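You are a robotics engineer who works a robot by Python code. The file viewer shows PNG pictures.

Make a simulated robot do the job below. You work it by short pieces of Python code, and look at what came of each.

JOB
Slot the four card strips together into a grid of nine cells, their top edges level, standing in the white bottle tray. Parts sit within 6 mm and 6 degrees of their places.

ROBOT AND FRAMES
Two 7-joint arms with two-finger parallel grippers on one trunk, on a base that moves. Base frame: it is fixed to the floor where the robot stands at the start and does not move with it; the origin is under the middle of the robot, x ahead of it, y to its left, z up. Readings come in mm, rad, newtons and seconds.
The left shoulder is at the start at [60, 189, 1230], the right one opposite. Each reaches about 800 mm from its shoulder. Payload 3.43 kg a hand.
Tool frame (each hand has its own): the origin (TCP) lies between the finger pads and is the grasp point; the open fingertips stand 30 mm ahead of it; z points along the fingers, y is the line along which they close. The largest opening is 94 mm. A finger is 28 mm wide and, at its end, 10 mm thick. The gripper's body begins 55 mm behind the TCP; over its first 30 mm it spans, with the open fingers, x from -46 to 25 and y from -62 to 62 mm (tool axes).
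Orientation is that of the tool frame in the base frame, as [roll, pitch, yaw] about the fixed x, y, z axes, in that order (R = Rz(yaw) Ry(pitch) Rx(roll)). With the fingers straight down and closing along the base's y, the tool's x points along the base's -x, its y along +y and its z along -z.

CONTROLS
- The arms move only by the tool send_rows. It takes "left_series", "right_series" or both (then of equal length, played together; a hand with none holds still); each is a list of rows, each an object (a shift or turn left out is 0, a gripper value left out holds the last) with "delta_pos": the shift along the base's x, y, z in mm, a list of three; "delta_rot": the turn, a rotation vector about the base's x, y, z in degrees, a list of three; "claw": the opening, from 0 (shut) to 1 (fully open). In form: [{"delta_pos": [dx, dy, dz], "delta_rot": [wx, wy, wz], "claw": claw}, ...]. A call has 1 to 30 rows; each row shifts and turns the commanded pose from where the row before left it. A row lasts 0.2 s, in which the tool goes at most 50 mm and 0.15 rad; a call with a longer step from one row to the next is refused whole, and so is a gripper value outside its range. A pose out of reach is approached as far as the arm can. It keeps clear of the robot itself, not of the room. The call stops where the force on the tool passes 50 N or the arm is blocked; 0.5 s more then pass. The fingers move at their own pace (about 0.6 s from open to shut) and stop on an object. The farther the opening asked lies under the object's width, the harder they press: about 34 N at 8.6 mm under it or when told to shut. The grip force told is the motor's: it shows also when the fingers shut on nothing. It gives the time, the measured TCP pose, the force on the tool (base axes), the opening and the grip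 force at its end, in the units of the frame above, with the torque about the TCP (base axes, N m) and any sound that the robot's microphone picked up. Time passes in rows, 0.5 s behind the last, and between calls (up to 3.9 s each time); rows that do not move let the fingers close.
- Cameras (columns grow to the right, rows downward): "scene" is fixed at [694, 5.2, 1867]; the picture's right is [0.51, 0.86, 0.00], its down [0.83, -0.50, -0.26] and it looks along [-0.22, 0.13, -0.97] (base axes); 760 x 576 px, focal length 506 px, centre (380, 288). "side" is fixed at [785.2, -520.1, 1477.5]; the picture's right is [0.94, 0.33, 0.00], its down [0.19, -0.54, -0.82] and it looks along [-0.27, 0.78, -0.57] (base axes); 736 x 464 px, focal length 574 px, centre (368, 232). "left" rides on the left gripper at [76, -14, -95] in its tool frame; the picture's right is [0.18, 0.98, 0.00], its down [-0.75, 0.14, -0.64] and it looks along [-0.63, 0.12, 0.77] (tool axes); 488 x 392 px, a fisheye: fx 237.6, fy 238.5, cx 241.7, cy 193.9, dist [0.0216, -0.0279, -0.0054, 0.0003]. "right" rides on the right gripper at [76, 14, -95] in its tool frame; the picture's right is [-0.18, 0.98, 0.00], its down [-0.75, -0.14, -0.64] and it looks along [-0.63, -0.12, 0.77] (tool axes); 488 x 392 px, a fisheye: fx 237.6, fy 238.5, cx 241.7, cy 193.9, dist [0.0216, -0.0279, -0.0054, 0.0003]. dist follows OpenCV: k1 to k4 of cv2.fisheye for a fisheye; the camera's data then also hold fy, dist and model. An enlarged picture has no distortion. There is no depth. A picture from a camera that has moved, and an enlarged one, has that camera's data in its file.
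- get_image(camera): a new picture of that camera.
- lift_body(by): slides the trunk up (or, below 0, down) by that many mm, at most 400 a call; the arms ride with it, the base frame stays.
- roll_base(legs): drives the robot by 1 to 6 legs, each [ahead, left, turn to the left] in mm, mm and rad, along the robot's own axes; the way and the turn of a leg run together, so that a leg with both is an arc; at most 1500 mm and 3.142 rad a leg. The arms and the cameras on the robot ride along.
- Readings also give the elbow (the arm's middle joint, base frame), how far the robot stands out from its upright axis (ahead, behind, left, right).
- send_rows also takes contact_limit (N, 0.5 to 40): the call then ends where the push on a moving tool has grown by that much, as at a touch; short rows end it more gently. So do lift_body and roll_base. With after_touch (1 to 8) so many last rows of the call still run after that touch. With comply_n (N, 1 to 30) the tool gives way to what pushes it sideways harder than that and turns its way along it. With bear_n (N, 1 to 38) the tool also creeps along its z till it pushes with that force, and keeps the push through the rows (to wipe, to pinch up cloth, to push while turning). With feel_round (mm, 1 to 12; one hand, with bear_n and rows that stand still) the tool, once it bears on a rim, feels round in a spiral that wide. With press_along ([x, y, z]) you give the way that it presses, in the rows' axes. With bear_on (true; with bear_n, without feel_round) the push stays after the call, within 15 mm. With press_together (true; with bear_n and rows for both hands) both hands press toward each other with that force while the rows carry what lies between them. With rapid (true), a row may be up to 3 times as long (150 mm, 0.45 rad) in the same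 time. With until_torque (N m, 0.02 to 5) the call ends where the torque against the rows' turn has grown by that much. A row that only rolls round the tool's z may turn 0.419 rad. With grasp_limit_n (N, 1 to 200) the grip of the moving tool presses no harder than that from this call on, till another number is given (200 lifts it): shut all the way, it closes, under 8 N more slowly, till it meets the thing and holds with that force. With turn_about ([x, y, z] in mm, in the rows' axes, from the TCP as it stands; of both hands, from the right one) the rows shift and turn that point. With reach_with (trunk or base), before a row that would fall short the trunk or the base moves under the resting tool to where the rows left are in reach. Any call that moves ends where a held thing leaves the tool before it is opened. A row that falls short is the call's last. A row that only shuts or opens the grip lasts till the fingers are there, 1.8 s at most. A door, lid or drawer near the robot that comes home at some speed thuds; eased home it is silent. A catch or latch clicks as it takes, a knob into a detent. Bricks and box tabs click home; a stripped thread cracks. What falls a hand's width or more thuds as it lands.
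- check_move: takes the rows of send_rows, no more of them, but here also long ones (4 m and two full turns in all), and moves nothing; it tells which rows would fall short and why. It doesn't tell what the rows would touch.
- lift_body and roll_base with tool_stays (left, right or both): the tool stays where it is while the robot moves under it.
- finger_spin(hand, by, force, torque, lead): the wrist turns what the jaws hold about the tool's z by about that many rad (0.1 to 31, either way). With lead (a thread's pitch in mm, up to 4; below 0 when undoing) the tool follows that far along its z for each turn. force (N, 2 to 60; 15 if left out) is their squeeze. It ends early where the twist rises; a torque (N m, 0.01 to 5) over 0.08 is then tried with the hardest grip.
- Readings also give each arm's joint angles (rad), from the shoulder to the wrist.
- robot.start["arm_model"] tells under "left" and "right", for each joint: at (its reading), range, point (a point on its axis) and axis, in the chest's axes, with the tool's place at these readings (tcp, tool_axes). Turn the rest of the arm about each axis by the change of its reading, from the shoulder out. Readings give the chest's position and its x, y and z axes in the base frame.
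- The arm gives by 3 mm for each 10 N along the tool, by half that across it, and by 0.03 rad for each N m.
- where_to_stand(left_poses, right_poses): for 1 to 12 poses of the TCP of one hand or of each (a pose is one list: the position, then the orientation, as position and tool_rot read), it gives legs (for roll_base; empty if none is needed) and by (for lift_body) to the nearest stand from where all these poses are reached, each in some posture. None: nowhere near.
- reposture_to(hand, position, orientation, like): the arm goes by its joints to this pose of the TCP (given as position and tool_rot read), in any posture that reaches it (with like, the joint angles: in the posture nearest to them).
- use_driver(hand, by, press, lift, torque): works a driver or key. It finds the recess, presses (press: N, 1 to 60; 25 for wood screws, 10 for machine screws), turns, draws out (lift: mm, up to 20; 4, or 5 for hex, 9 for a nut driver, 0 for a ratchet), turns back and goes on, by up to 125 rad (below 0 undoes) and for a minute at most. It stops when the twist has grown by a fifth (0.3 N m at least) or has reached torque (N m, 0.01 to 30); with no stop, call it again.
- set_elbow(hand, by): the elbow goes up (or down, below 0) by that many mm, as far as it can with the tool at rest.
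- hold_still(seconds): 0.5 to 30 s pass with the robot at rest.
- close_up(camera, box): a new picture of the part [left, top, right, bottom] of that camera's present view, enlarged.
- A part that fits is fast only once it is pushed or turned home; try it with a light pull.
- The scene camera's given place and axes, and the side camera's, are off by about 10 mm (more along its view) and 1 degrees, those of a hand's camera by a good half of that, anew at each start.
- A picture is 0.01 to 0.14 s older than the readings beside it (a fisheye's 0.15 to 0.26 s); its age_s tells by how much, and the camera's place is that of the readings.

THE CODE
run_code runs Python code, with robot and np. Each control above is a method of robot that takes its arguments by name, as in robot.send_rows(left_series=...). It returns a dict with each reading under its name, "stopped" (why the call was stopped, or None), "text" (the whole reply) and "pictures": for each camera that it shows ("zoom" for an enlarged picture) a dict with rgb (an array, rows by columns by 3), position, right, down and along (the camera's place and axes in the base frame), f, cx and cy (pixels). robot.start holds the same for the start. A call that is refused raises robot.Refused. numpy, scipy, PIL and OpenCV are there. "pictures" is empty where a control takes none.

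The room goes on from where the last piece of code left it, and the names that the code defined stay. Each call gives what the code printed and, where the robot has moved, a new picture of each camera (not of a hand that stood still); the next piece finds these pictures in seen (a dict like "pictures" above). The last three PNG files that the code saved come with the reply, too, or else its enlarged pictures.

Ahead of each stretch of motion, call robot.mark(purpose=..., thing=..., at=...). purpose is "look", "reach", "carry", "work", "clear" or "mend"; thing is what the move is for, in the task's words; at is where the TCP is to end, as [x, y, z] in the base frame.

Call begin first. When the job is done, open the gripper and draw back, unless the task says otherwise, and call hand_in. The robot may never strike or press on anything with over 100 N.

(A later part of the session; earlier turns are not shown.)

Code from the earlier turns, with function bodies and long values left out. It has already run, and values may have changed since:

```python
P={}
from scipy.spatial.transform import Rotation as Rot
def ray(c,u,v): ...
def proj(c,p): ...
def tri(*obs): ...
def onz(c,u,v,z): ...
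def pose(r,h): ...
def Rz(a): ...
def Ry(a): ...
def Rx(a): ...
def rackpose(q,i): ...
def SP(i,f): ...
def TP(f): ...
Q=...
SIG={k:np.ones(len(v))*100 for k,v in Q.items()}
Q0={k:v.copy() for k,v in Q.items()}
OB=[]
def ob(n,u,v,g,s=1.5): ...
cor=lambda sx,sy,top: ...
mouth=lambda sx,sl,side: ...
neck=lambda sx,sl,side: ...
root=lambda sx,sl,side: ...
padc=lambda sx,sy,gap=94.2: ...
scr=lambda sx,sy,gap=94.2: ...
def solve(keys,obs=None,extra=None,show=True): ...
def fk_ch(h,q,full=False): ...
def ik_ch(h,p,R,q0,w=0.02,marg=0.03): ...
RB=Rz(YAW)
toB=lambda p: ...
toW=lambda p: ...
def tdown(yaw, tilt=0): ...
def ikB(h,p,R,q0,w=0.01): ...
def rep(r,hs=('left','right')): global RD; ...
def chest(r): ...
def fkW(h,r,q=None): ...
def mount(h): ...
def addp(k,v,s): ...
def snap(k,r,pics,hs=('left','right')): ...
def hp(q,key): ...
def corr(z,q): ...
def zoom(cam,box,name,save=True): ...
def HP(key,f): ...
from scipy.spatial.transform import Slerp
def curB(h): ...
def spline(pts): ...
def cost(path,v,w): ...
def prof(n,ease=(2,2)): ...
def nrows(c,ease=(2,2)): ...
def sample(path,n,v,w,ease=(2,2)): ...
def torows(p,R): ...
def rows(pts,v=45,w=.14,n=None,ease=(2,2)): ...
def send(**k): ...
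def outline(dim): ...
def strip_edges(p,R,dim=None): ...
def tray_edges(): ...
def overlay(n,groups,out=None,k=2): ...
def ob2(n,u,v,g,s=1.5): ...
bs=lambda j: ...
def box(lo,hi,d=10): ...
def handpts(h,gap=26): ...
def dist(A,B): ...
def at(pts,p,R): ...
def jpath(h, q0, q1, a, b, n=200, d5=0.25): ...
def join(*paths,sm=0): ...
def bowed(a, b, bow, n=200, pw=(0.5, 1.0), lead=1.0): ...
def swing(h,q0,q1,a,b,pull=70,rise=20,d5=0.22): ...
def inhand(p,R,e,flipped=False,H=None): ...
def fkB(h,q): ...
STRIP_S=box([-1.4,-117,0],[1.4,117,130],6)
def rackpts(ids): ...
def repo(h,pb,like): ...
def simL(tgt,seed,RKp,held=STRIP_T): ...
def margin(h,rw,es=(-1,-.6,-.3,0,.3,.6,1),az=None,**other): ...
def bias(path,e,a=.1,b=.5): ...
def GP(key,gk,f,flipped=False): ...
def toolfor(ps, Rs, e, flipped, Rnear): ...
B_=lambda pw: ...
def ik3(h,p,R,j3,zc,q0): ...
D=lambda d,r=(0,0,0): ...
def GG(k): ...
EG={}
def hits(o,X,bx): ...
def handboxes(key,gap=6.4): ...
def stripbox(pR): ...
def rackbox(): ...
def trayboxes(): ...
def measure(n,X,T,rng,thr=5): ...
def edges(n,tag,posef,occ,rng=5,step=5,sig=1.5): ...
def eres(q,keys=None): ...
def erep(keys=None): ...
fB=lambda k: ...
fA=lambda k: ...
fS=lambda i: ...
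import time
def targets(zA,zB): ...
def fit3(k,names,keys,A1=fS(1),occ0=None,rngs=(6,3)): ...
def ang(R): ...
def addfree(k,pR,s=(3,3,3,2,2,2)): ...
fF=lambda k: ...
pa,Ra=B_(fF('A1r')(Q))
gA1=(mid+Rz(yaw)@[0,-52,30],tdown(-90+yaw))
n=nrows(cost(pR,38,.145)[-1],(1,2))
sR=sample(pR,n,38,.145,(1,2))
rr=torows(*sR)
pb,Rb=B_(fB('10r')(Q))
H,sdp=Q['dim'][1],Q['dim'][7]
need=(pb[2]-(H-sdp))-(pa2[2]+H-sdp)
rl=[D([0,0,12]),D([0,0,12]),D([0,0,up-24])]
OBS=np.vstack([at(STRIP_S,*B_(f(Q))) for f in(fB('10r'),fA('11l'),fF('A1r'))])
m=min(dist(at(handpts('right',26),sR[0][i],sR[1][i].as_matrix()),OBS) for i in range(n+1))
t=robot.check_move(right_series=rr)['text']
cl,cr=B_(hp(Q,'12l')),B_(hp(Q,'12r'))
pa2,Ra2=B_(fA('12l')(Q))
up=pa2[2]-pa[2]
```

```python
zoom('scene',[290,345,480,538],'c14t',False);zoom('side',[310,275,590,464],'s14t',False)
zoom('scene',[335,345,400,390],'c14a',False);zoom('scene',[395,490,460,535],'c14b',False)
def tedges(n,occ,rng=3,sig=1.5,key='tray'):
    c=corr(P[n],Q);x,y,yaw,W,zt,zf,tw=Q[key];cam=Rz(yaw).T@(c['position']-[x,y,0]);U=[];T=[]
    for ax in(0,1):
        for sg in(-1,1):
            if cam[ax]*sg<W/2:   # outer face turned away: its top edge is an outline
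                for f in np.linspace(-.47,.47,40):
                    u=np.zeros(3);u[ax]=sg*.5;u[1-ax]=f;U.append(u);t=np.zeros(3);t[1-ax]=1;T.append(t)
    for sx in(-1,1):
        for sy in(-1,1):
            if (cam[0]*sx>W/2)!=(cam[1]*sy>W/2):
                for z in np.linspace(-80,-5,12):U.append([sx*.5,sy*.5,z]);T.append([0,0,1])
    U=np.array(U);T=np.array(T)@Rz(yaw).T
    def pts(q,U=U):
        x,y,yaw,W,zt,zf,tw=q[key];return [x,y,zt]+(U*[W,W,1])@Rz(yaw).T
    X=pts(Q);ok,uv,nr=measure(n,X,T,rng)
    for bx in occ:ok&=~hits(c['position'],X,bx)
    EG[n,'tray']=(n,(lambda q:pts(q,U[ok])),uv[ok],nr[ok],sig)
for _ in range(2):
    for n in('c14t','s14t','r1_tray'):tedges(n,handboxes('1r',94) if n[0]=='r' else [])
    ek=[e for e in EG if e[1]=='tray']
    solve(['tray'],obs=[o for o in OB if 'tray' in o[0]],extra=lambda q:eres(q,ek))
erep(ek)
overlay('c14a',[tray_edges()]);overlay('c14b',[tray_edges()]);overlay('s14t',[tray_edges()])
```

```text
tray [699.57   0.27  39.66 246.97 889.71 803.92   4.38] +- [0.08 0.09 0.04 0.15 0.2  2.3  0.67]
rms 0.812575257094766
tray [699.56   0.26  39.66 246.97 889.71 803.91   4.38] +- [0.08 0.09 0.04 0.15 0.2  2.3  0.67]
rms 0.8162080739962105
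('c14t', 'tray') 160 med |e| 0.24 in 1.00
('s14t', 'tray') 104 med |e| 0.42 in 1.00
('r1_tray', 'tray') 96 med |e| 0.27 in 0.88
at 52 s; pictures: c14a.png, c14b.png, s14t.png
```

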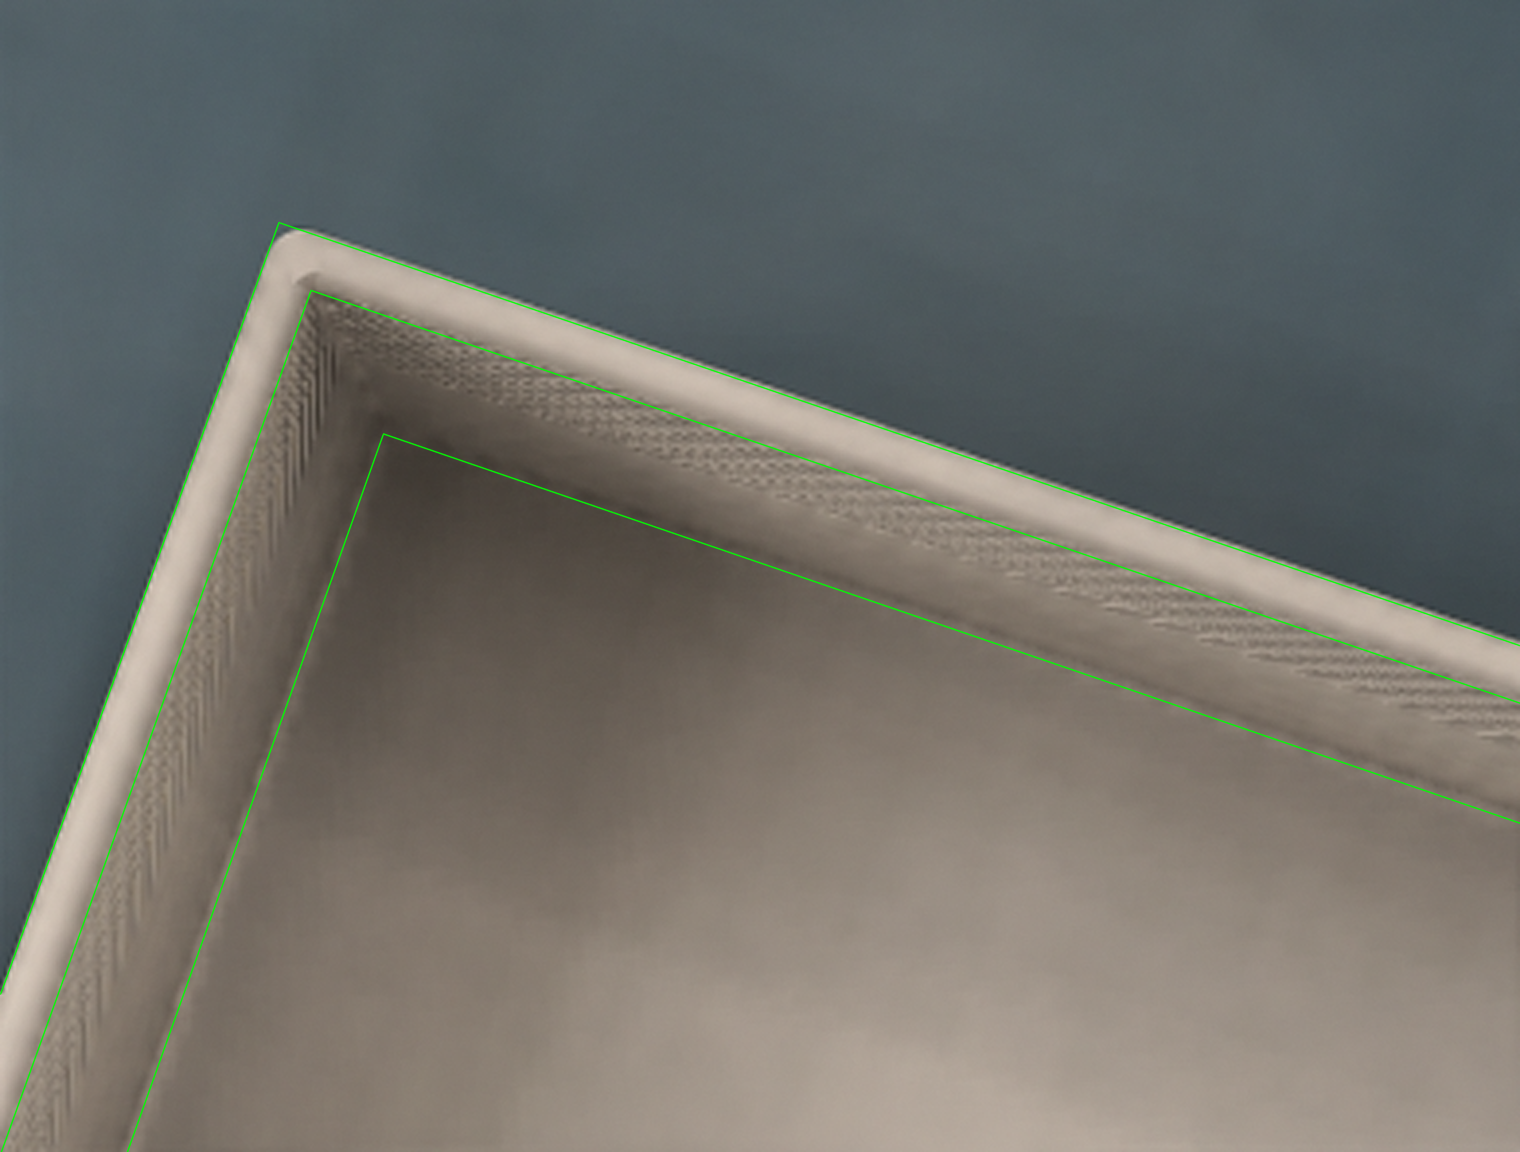

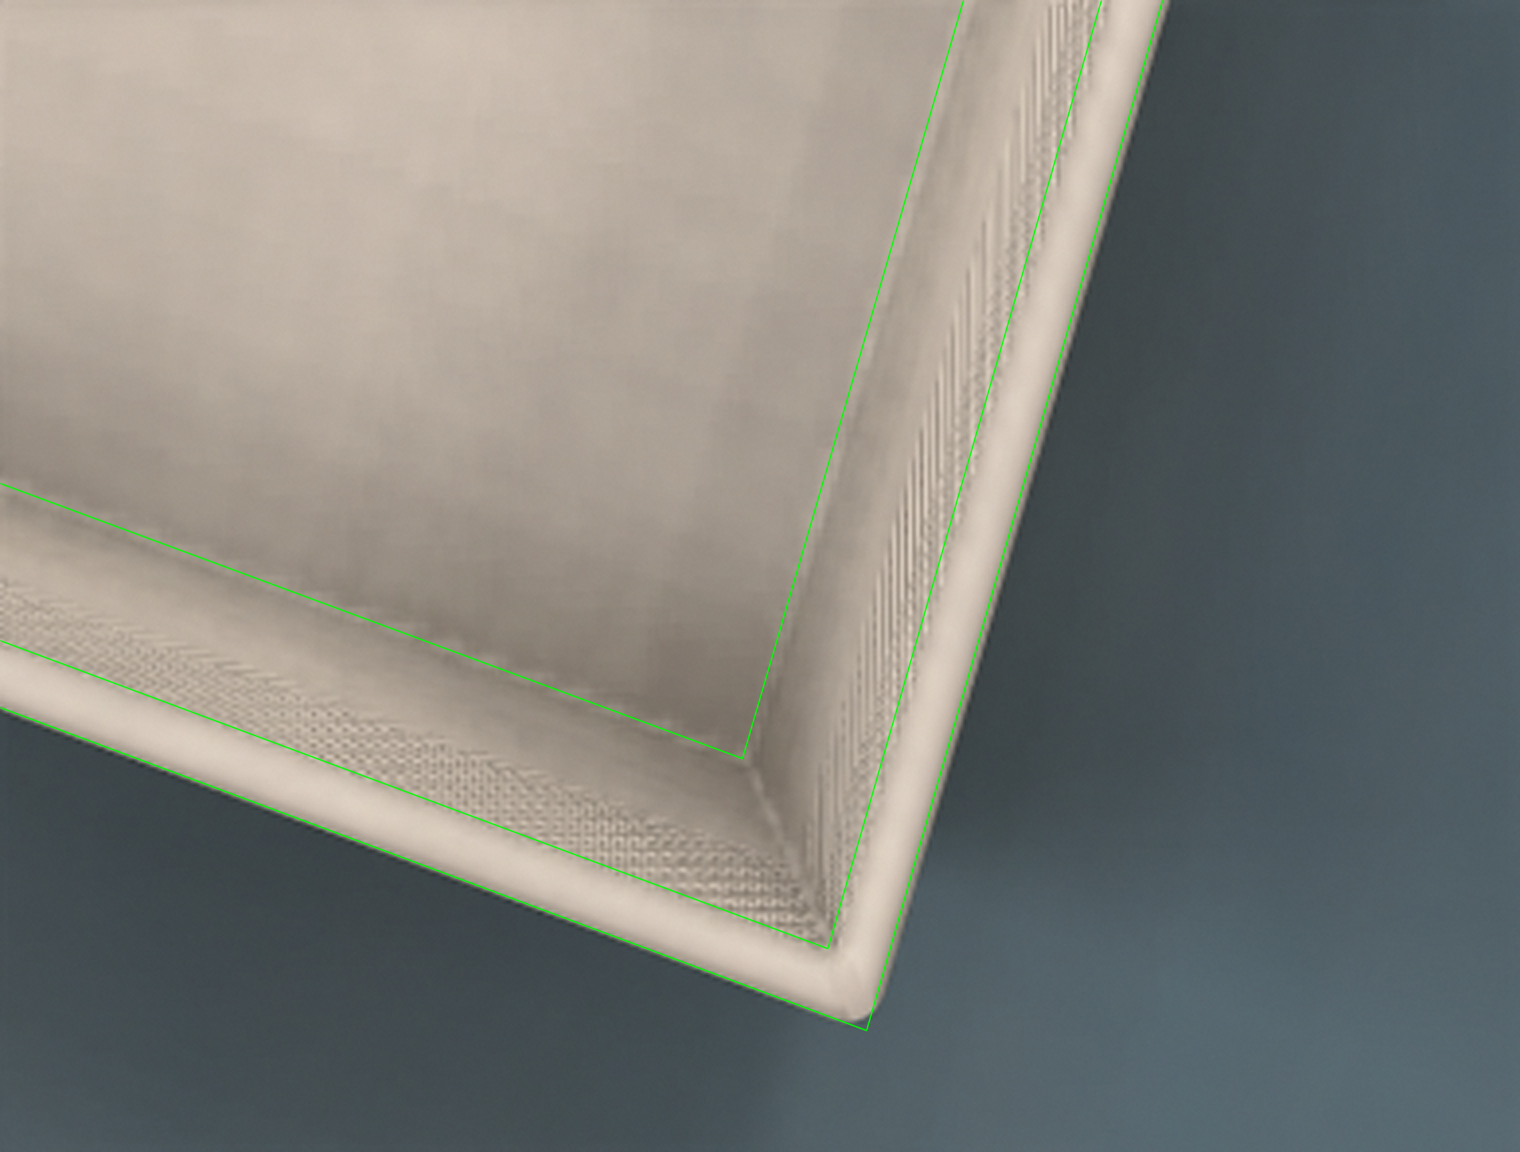

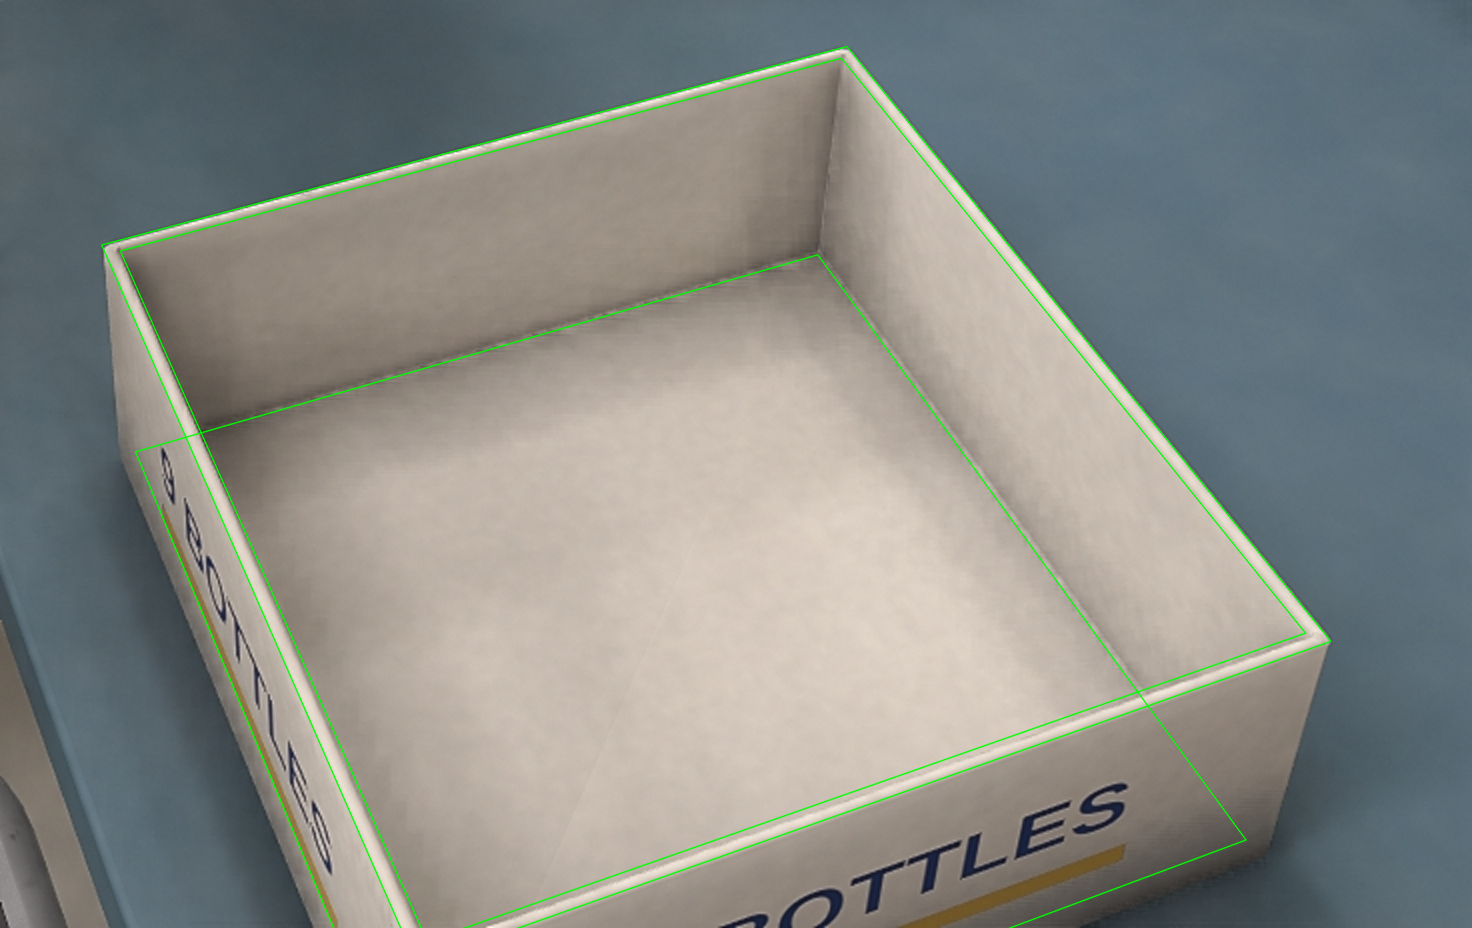

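```python
Q['tray'][6]=Q0['tray'][6]=3.6;SIG['tray'][6]=.2
p,R=B_(hp(Q,'13r'));e=R.T@(pa+Ra@[0,0,H]-p);print(e,ang(R.T@Ra@np.diag([-1,-1,1.])@inhand(np.zeros(3),np.eye(3),np.zeros(6))[1].T))
addp('gA1',[e[0],0,-e[2],0,0,0],[.7,.3,.7,.3,.5,.3])
fA1=lambda k:(lambda q:inhand(*hp(q,k),q['gA1'],False,q['dim'][1]))
def fitN(names,objs,keys,occ,rngs=(6,3),tray=False,show=True,extra_obs=()):
    for rng in rngs:
        bx={t:stripbox(f(Q)) for t,f in objs.items()};oc=occ()
        for n in names:
            for t,f in objs.items():edges(n,t,f,oc+sum([b for u,b in bx.items() if u!=t],[])+(trayboxes() if tray else rackbox()),rng)
            if tray:tedges(n,oc+sum(bx.values(),[]),min(rng,4))
        ek=[e for e in EG if e[0] in names]
        solve(keys,obs=list(extra_obs),extra=lambda q:eres(q,ek),show=show and rng==rngs[-1])
    if show:erep(ek)
pb,Rb=fB('10r')(Q);addfree('B14',(pb-[0,0,1],Rb),(1,1,1,.5,.7,.7))
fitN(['s14','c14','r14'],dict(A1=fA1('14r'),A2=fA('14l'),B=fF('B14')),['h14l','h14r','gA1','B14'],lambda:handboxes('14l')+handboxes('14r'))
def traytargets(z):
    x,y,yaw=Q['tray'][:3];R=Rz(yaw);s=Q['dim'][3];c=np.array([x,y,z])
    return B_(toolfor(c+R@[-s,0,0],R,Q['gA2'],False,RB@tdown(90))),B_(toolfor(c+R@[s,0,0],R,Q['gA1'],False,RB@tdown(-90)))
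tl,tr=traytargets(906);cl,cr=B_(hp(Q,'14l')),B_(hp(Q,'14r'));print(tl[0]-cl[0],ang(tl[1]@cl[1].T),tr[0]-cr[0],ang(tr[1]@cr[1].T))
d=(tl[0]-cl[0]+tr[0]-cr[0])/2;I3=np.eye(3)
pth=spline([(np.zeros(3),I3),(np.array([0,0,35.]),I3),(np.array([30,-60,72.]),I3),(np.array([d[0],-250,d[2]+14]),I3),(d+[0,100,14],I3),(d,I3)])
n=30;s_=sample(pth,n,25,.1,(3,3))[0];f=np.r_[0,np.cumsum(np.linalg.norm(np.diff(s_,axis=0),axis=1))];f/=f[-1];print(np.linalg.norm(np.diff(s_,axis=0),axis=1).max())
mk=lambda c,t:torows(c[0]+s_+f[:,None]*(t[0]-c[0]-d),Slerp([0,1],Rot.from_matrix([c[1],t[1]]))(f))
rl,rr=mk(cl,tl),mk(cr,tr)
print(robot.check_move(left_series=rl,right_series=rr)['text'])
```

```text
[-91.85  -0.05 -15.35] [ 0.25 -0.23 -0.01]
h14l [-0.11 -0.21  0.4  -0.03 -0.02 -0.02] +- [0.2  0.22 0.33 0.06 0.06 0.05]
h14r [-0.5  -0.04 -0.46  0.01  0.    0.01] +- [0.22 0.19 0.31 0.06 0.06 0.06]
gA1 [-91.83  -0.08  15.11  -0.14  -0.04  -0.18] +- [0.54 0.18 0.61 0.1  0.42 0.26]
B14 [-0.27  0.41 -0.29 -0.29 -0.12  0.79] +- [0.19 0.27 0.2  0.11 0.1  0.14]
rms 0
('s14', 'A1') 33 med |e| 3.04 in 0.12
('s14', 'A2') 38 med |e| 0.13 in 0.97
('s14', 'B') 82 med |e| 0.15 in 0.95
('c14', 'A1') 33 med |e| 0.41 in 0.85
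('c14', 'A2') 63 med |e| 0.14 in 1.00
('c14', 'B') 78 med |e| 0.20 in 0.95
('r14', 'A1') 29 med |e| 0.29 in 0.93
('r14', 'A2') 51 med |e| 0.24 in 0.82
('r14', 'B') 29 med |e| 0.11 in 0.97
[  42.03 -582.88   62.18] [ 0.06  0.19 -0.38] [  40.69 -585.8    63.11] [ 0.29 -0.36 -0.39]
23.21071271323401
every row is in reach
at 52 s; pictures: scene, side
```

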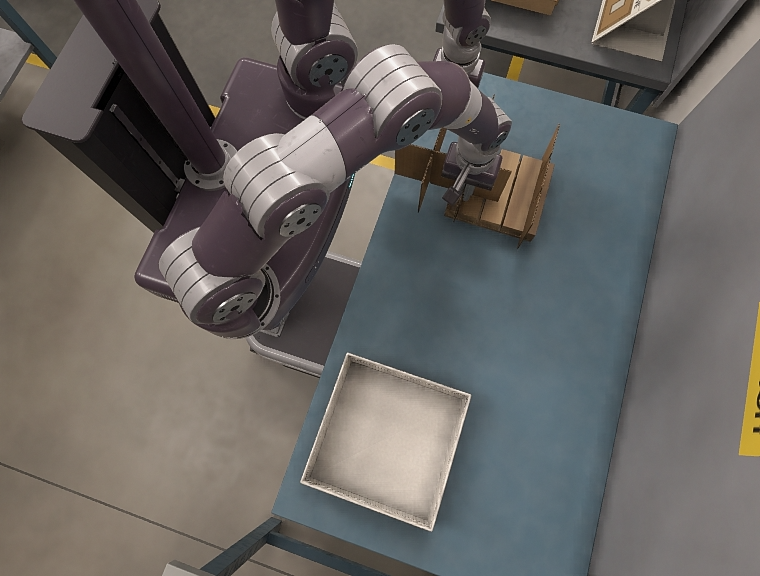

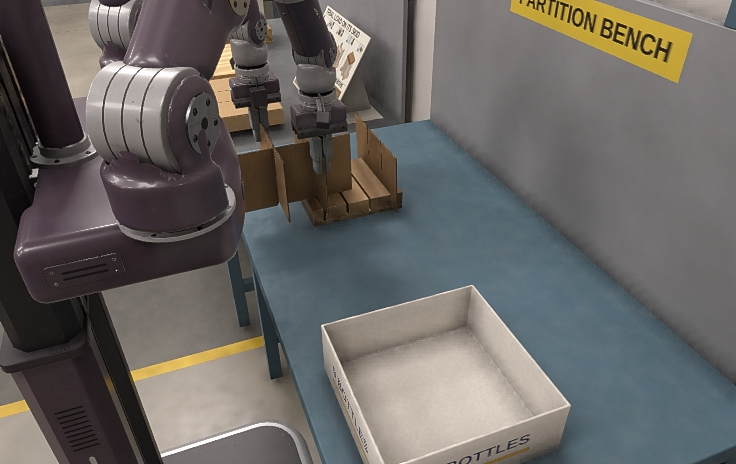

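```python
robot.mark(purpose='carry',thing='joined card strips to the white bottle tray',at=toW(tr[0]-[0,0,102]).tolist())
r=send(left_series=rl,right_series=rr)
snap('15',RD,None)
```

```text
t 59.5 stopped None chest [ 197.22 -143.   1238.  ] base [238.0, 22.4, 0.704]
left B [ 493.36 -357.04 1022.2 ] x [0.011, 1.0, 0.001] z [-0.001, 0.001, -1.0] F [-0.4   0.61  0.7 ] M [-0.09 -0.06 -0.01] gap 6.6 34.1 q [-1.037, 0.63, 0.538, 1.201, -0.002, 0.771, -0.545]
right B [ 572.01 -546.46 1023.7 ] x [-0.015, -1.0, -0.008] z [0.003, 0.008, -1.0] F [-0.51  0.17 -0.6 ] M [-0.02 -0.01  0.01] gap 6.3 33.8 q [0.599, 0.436, 0.51, 1.676, 0.014, 0.52, -2.168]
>> left joints allow a turn about the tool's z of: [2.443, -3.491]
>> right joints allow a turn about the tool's z of: [5.061, -0.698]
at 60 s; pictures: scene, right, left, side
```

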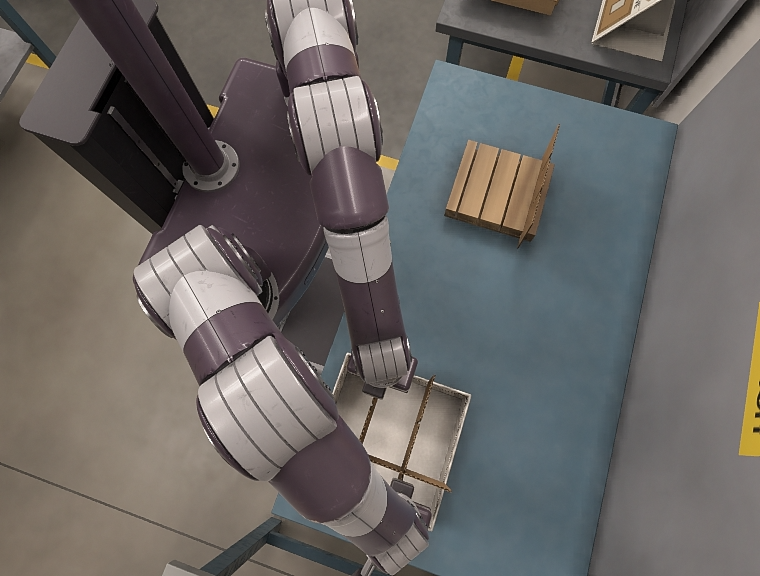

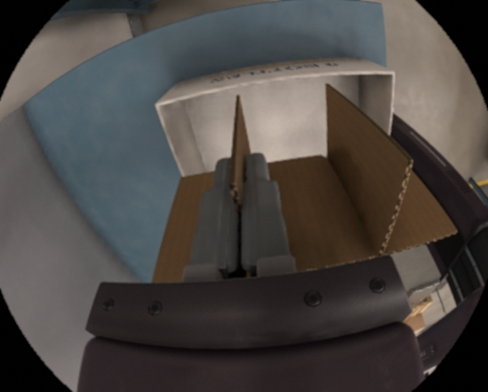

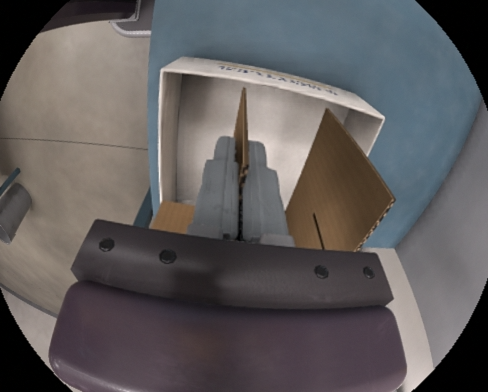

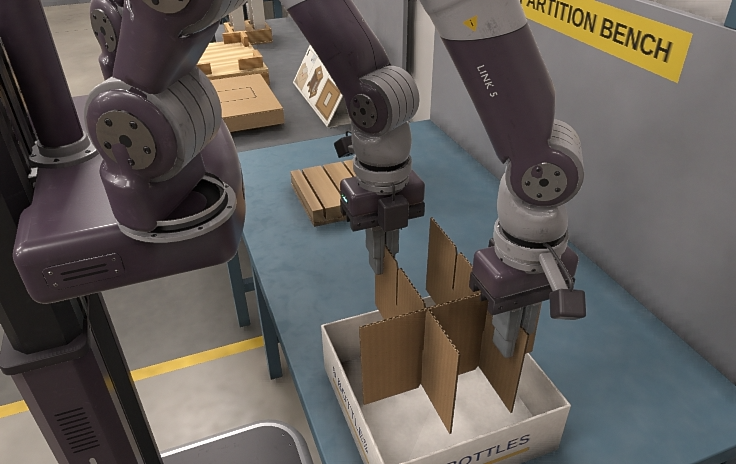

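```python
zoom('side',[315,210,580,462],'s15',False);zoom('scene',[335,360,480,505],'c15',False);zoom('right',[150,55,420,260],'r15',False);zoom('left',[148,50,400,255],'l15',False)
def Bnom(k):
    p2,R2=fA(k+'l')(Q);p1,R1=fA1(k+'r')(Q);a=p2+R2@[0,-40,63];b=p1+R1@[0,40,63]
    y=(b-a)/np.linalg.norm(b-a);z=-(R1[:,2]+R2[:,2]);z-=y*(y@z);z/=np.linalg.norm(z)
    return (a+b)/2-z*63,np.array([np.cross(y,z),y,z]).T
addfree('B15',Bnom('15'),(1,1,1.5,.5,.7,.7))
O=dict(A1=fA1('15r'),A2=fA('15l'),B=fF('B15'))
fitN(['s15','c15','r15','l15'],O,['h15l','h15r','gA1','B15'],lambda:handboxes('15l')+handboxes('15r'),tray=True,rngs=(6,3))
for k in[('s14','A1'),('s10','A1')]+[e for e in EG if e[0] in('s9','c9','r9') and e[1]=='A1']:EG.pop(k,None)
t0=time.time();_=solve([k for k in Q if k not in('h5r','h6l','h11l','h11r','h12l','h12r','h13l','h13r')],extra=eres,show=False);print(time.time()-t0)
for k in('dim','tray','gA1','gA2','h15l','h15r','B15','cam_side','cam_scene'):print(k,Q[k])
erep([e for e in EG if e[0][1:]=='15'])
def inTray(f):
    x,y,yaw=Q['tray'][:3];p,R=f(Q);L,H=Q['dim'][:2]
    return np.array([Rz(yaw).T@(p+R@[0,a*L/2,b*H]-[x,y,0]) for b in(0,1) for a in(-1,1)])
for t,f in O.items():print(t,inTray(f).round(1).tolist())
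G=[strip_edges(*f(Q)) for f in O.values()]+[tray_edges()]
overlay('s15',G);overlay('c15',G);overlay('l15',G)
```

```text
h15l [ 0.67 -0.09  0.08  0.02 -0.02 -0.01] +- [0.14 0.14 0.22 0.05 0.05 0.04]
h15r [-0.54  1.42 -0.39  0.    0.    0.  ] +- [0.16 0.17 0.25 0.06 0.05 0.06]
gA1 [-91.56  -0.05  15.21  -0.01  -0.19  -0.09] +- [0.19 0.11 0.4  0.07 0.13 0.06]
B15 [ 1.02  0.64 -0.83 -0.13  0.77  1.35] +- [0.25 0.13 0.34 0.07 0.16 0.08]
rms 0
('s15', 'A1') 86 med |e| 0.21 in 0.94
('s15', 'A2') 79 med |e| 0.28 in 0.89
('s15', 'B') 68 med |e| 0.46 in 0.79
('s15', 'tray') 53 med |e| 0.31 in 1.00
('c15', 'A1') 105 med |e| 0.13 in 0.97
('c15', 'A2') 26 med |e| 0.27 in 1.00
('c15', 'B') 78 med |e| 0.09 in 0.95
('c15', 'tray') 43 med |e| 0.49 in 0.98
('r15', 'A1') 37 med |e| 0.11 in 1.00
('r15', 'A2') 51 med |e| 0.19 in 0.84
('r15', 'B') 43 med |e| 0.15 in 0.95
('r15', 'tray') 45 med |e| 0.29 in 0.98
('l15', 'A1') 54 med |e| 0.06 in 1.00
('l15', 'A2') 35 med |e| 0.12 in 1.00
('l15', 'B') 12 med |e| 0.80 in 0.50
('l15', 'tray') 61 med |e| 0.28 in 0.80
49.56812334060669
dim [235.74 129.8    2.78  39.99   4.09  12.26   7.84  66.82]
tray [699.46   0.11  39.63 247.16 889.76 802.17   3.66]
gA1 [-91.72  -0.07  15.07  -0.05  -0.23  -0.06]
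gA2 [-94.23  -0.07  14.64   0.03  -0.06   0.04]
h15l [ 0.57 -0.2  -0.24  0.04 -0.01 -0.01]
h15r [-0.51  0.96 -0.23  0.01 -0.01 -0.01]
B15 [ 0.68  0.43 -0.48 -0.13  0.79  1.33]
cam_side [ 4.54  9.04 -5.73 -0.23 -0.35  0.57]
cam_scene [-0.96  2.94 12.03  0.87 -0.65  0.79]
('s15', 'A1') 86 med |e| 0.21 in 0.94
('s15', 'A2') 79 med |e| 0.26 in 0.89
('s15', 'B') 68 med |e| 0.42 in 0.81
('s15', 'tray') 53 med |e| 0.16 in 1.00
('c15', 'A1') 105 med |e| 0.09 in 0.97
('c15', 'A2') 26 med |e| 0.22 in 1.00
('c15', 'B') 78 med |e| 0.10 in 0.95
('c15', 'tray') 43 med |e| 0.36 in 0.98
('r15', 'A1') 37 med |e| 0.12 in 1.00
('r15', 'A2') 51 med |e| 0.14 in 0.84
('r15', 'B') 43 med |e| 0.12 in 0.95
('r15', 'tray') 45 med |e| 0.28 in 0.98
('l15', 'A1') 54 med |e| 0.08 in 1.00
('l15', 'A2') 35 med |e| 0.13 in 1.00
('l15', 'B') 12 med |e| 0.52 in 1.00
('l15', 'tray') 61 med |e| 0.25 in 1.00
A1 [[40.3, 118.3, 910.3], [39.6, -117.4, 907.8], [40.1, 117.0, 1040.1], [39.4, -118.7, 1037.6]]
A2 [[-40.3, -116.7, 906.1], [-40.1, 119.0, 906.4], [-40.2, -116.9, 1035.9], [-40.0, 118.9, 1036.2]]
B [[-119.9, -38.1, 1030.2], [115.7, -41.2, 1035.3], [-117.1, -37.9, 900.5], [118.5, -40.9, 905.5]]
at 60 s; pictures: s15.png, c15.png, l15.png
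```

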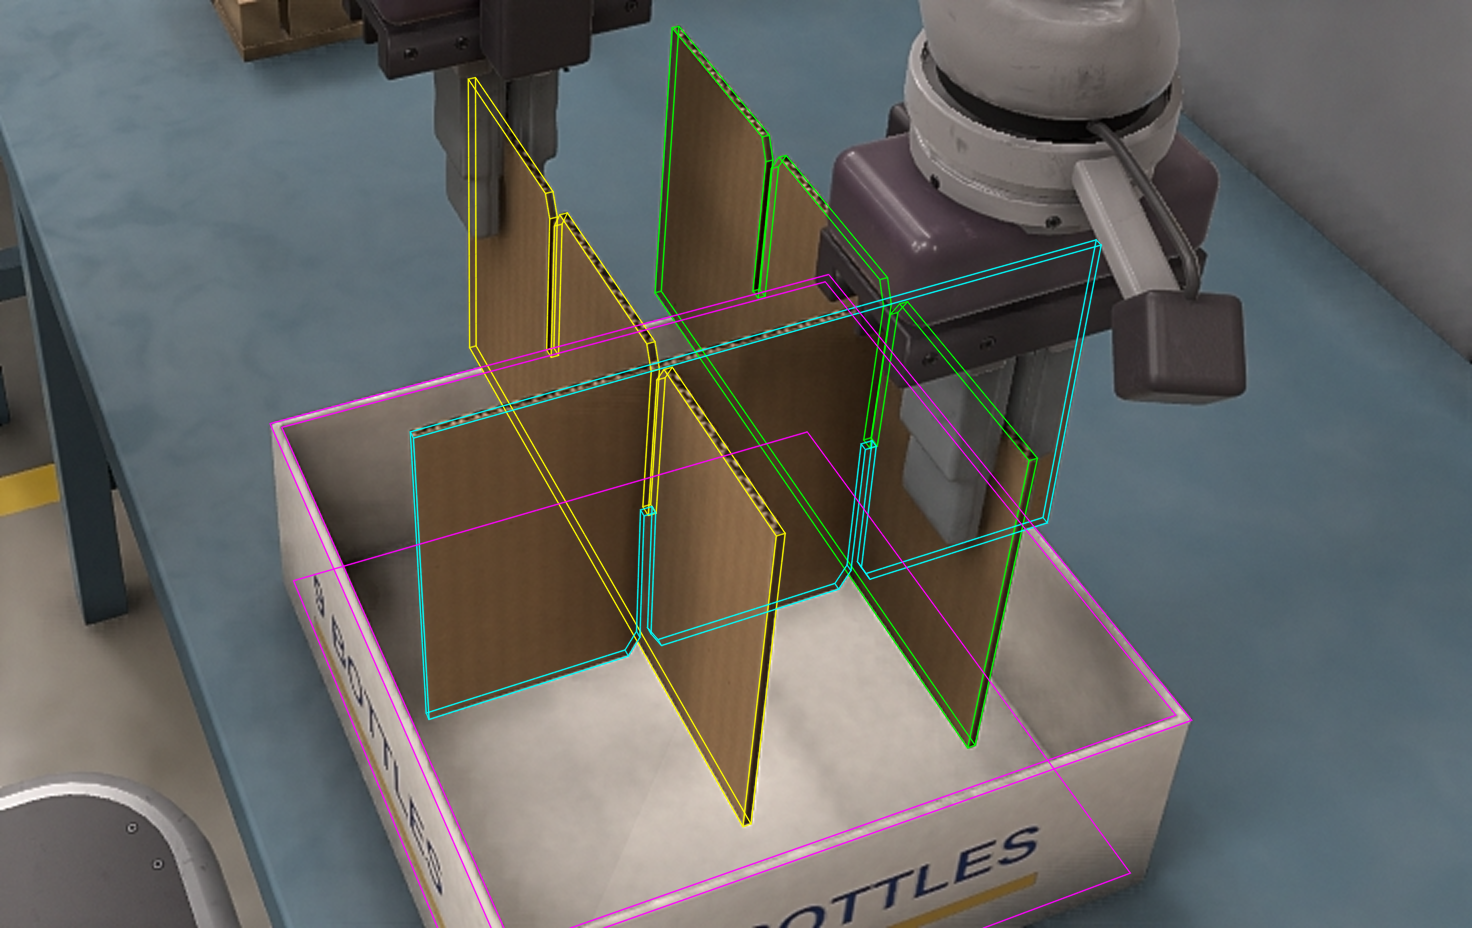

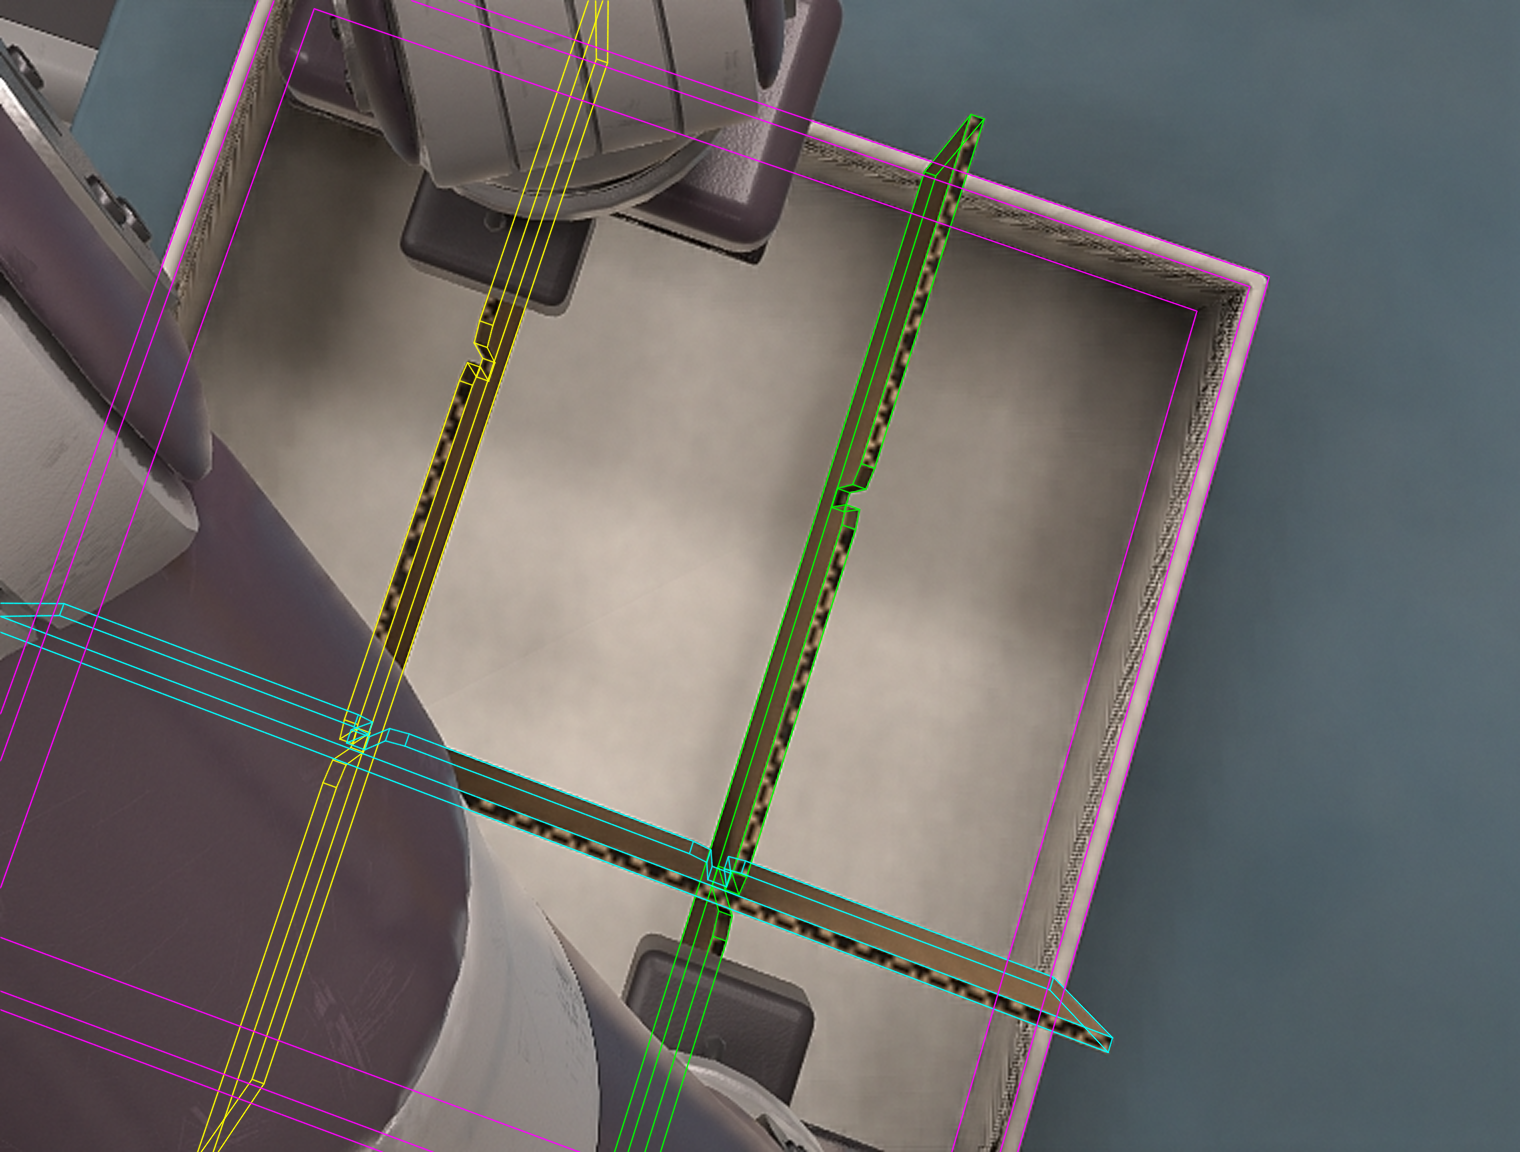

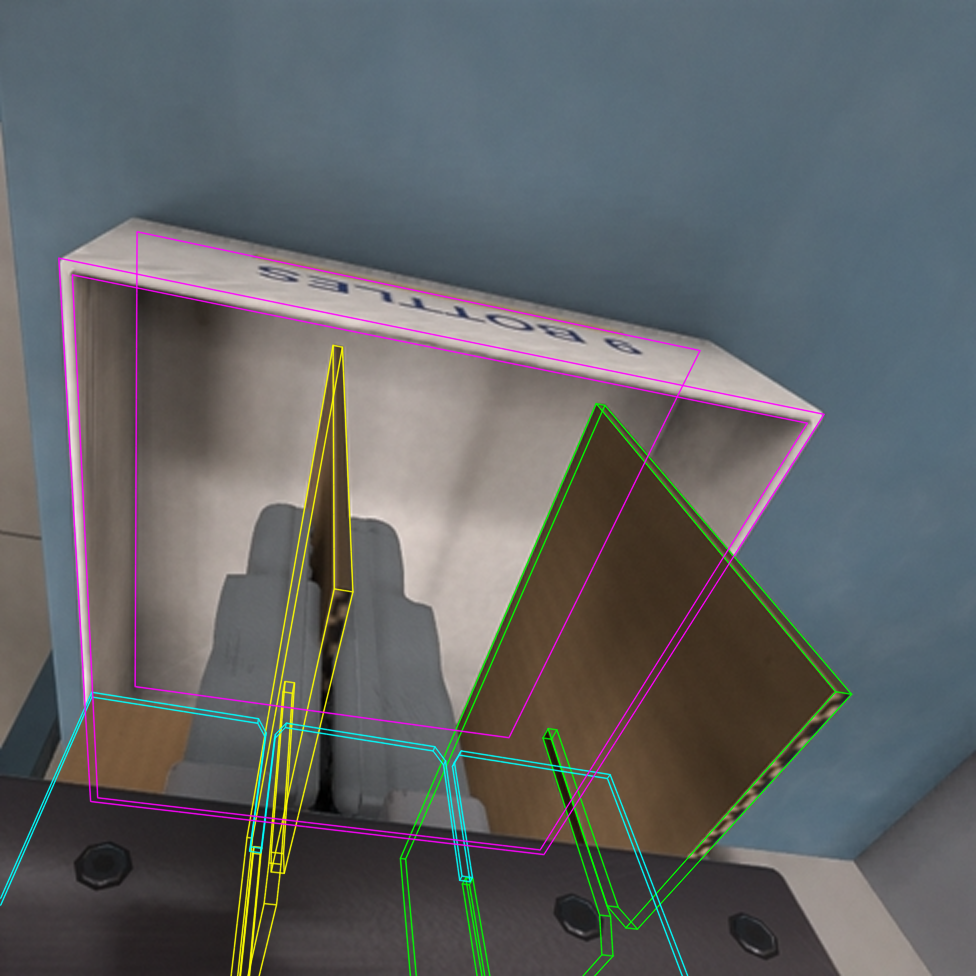

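```python
tl,tr=traytargets(899);cl,cr=B_(hp(Q,'15l')),B_(hp(Q,'15r'))
rl=[D(tl[0]-cl[0])]+[D([0,0,-10]),D([0,0,-15]),D([0,0,-15])];rr=[D(tr[0]-cr[0],ang(tr[1]@cr[1].T)*.8)]+rl[1:]
print(tl[0]-cl[0],tr[0]-cr[0],ang(tr[1]@cr[1].T))
r=send(left_series=rl,right_series=rr,contact_limit=3)
def look2(k):
    snap(k,RD,None)
    zoom('side',[315,215,580,462],'s'+k,False);zoom('scene',[330,355,480,510],'c'+k,False);zoom('right',[110,55,440,260],'r'+k,False);zoom('left',[120,50,430,255],'l'+k,False)
    addfree('B'+k,Bnom(k),(1,1,2,.5,.7,1))
    O=dict(A1=fA1(k+'r'),A2=fA(k+'l'),B=fF('B'+k))
    fitN([a+k for a in 'scrl'],O,['h'+k+'l','h'+k+'r','B'+k],lambda:handboxes(k+'l')+handboxes(k+'r'),tray=True,rngs=(6,3))
    for t,f in O.items():print(t,inTray(f).round(1).tolist())
    G=[strip_edges(*f(Q)) for f in O.values()]+[tray_edges()]
    overlay('s'+k,G);return O
O=look2('16')
```

```text
[ 0.06 -1.   -7.38] [ 0.49  0.71 -9.05] [-0.6   0.09  0.17]
t 62.0 stopped None chest [ 197.38 -143.27 1238.  ] base [237.9, 22.4, 0.704]
left B [ 493.75 -358.28  974.4 ] x [0.013, 1.0, 0.004] z [-0.001, 0.004, -1.0] F [ 0.09 -0.21 -0.1 ] M [ 0.04 -0.01  0.  ] gap 6.6 33.8 q [-1.04, 0.737, 0.559, 1.15, -0.002, 0.696, -0.541]
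right B [ 572.29 -543.81  974.4 ] x [-0.009, -1.0, 0.0] z [0.006, -0.0, -1.0] F [ 0.28 -0.76  0.5 ] M [ 0.   -0.03  0.02] gap 6.3 33.8 q [0.593, 0.543, 0.56, 1.628, 0.005, 0.403, -2.164]
>> left joints allow a turn about the tool's z of: [2.443, -3.491]
>> right joints allow a turn about the tool's z of: [5.061, -0.698]
h16l [ 0.41  0.84  0.28 -0.01 -0.01  0.04] +- [0.15 0.17 0.23 0.05 0.05 0.05]
h16r [-0.26 -0.58 -0.27 -0.   -0.    0.06] +- [0.11 0.15 0.23 0.05 0.05 0.04]
B16 [ 1.01  0.05 -1.12  0.08  0.6  -0.12] +- [0.25 0.14 0.35 0.08 0.2  0.07]
rms 0
('s16', 'A1') 72 med |e| 0.11 in 0.93
('s16', 'A2') 75 med |e| 0.52 in 0.76
('s16', 'B') 58 med |e| 0.36 in 0.83
('s16', 'tray') 54 med |e| 0.15 in 0.93
('c16', 'A1') 96 med |e| 0.05 in 0.86
('c16', 'A2') 27 med |e| 0.17 in 0.93
('c16', 'B') 75 med |e| 0.19 in 0.91
('c16', 'tray') 45 med |e| 0.26 in 0.93
('r16', 'A1') 28 med |e| 0.12 in 1.00
('r16', 'A2') 39 med |e| 0.20 in 0.95
('r16', 'B') 60 med |e| 0.27 in 0.92
('r16', 'tray') 39 med |e| 0.45 in 0.97
('l16', 'A1') 47 med |e| 0.08 in 1.00
('l16', 'A2') 27 med |e| 0.22 in 1.00
('l16', 'B') 11 med |e| 0.55 in 0.91
('l16', 'tray') 56 med |e| 0.16 in 0.98
A1 [[38.6, 118.3, 860.3], [40.0, -117.4, 859.4], [38.1, 117.8, 990.1], [39.5, -117.9, 989.2]]
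A2 [[-40.4, -117.2, 858.4], [-40.3, 118.6, 858.9], [-40.2, -117.5, 988.2], [-40.2, 118.3, 988.7]]
B [[-118.8, -40.0, 982.7], [116.9, -39.7, 985.2], [-117.5, -39.4, 852.9], [118.3, -39.1, 855.4]]
at 62 s; pictures: scene, right, left, side, s16.png
```

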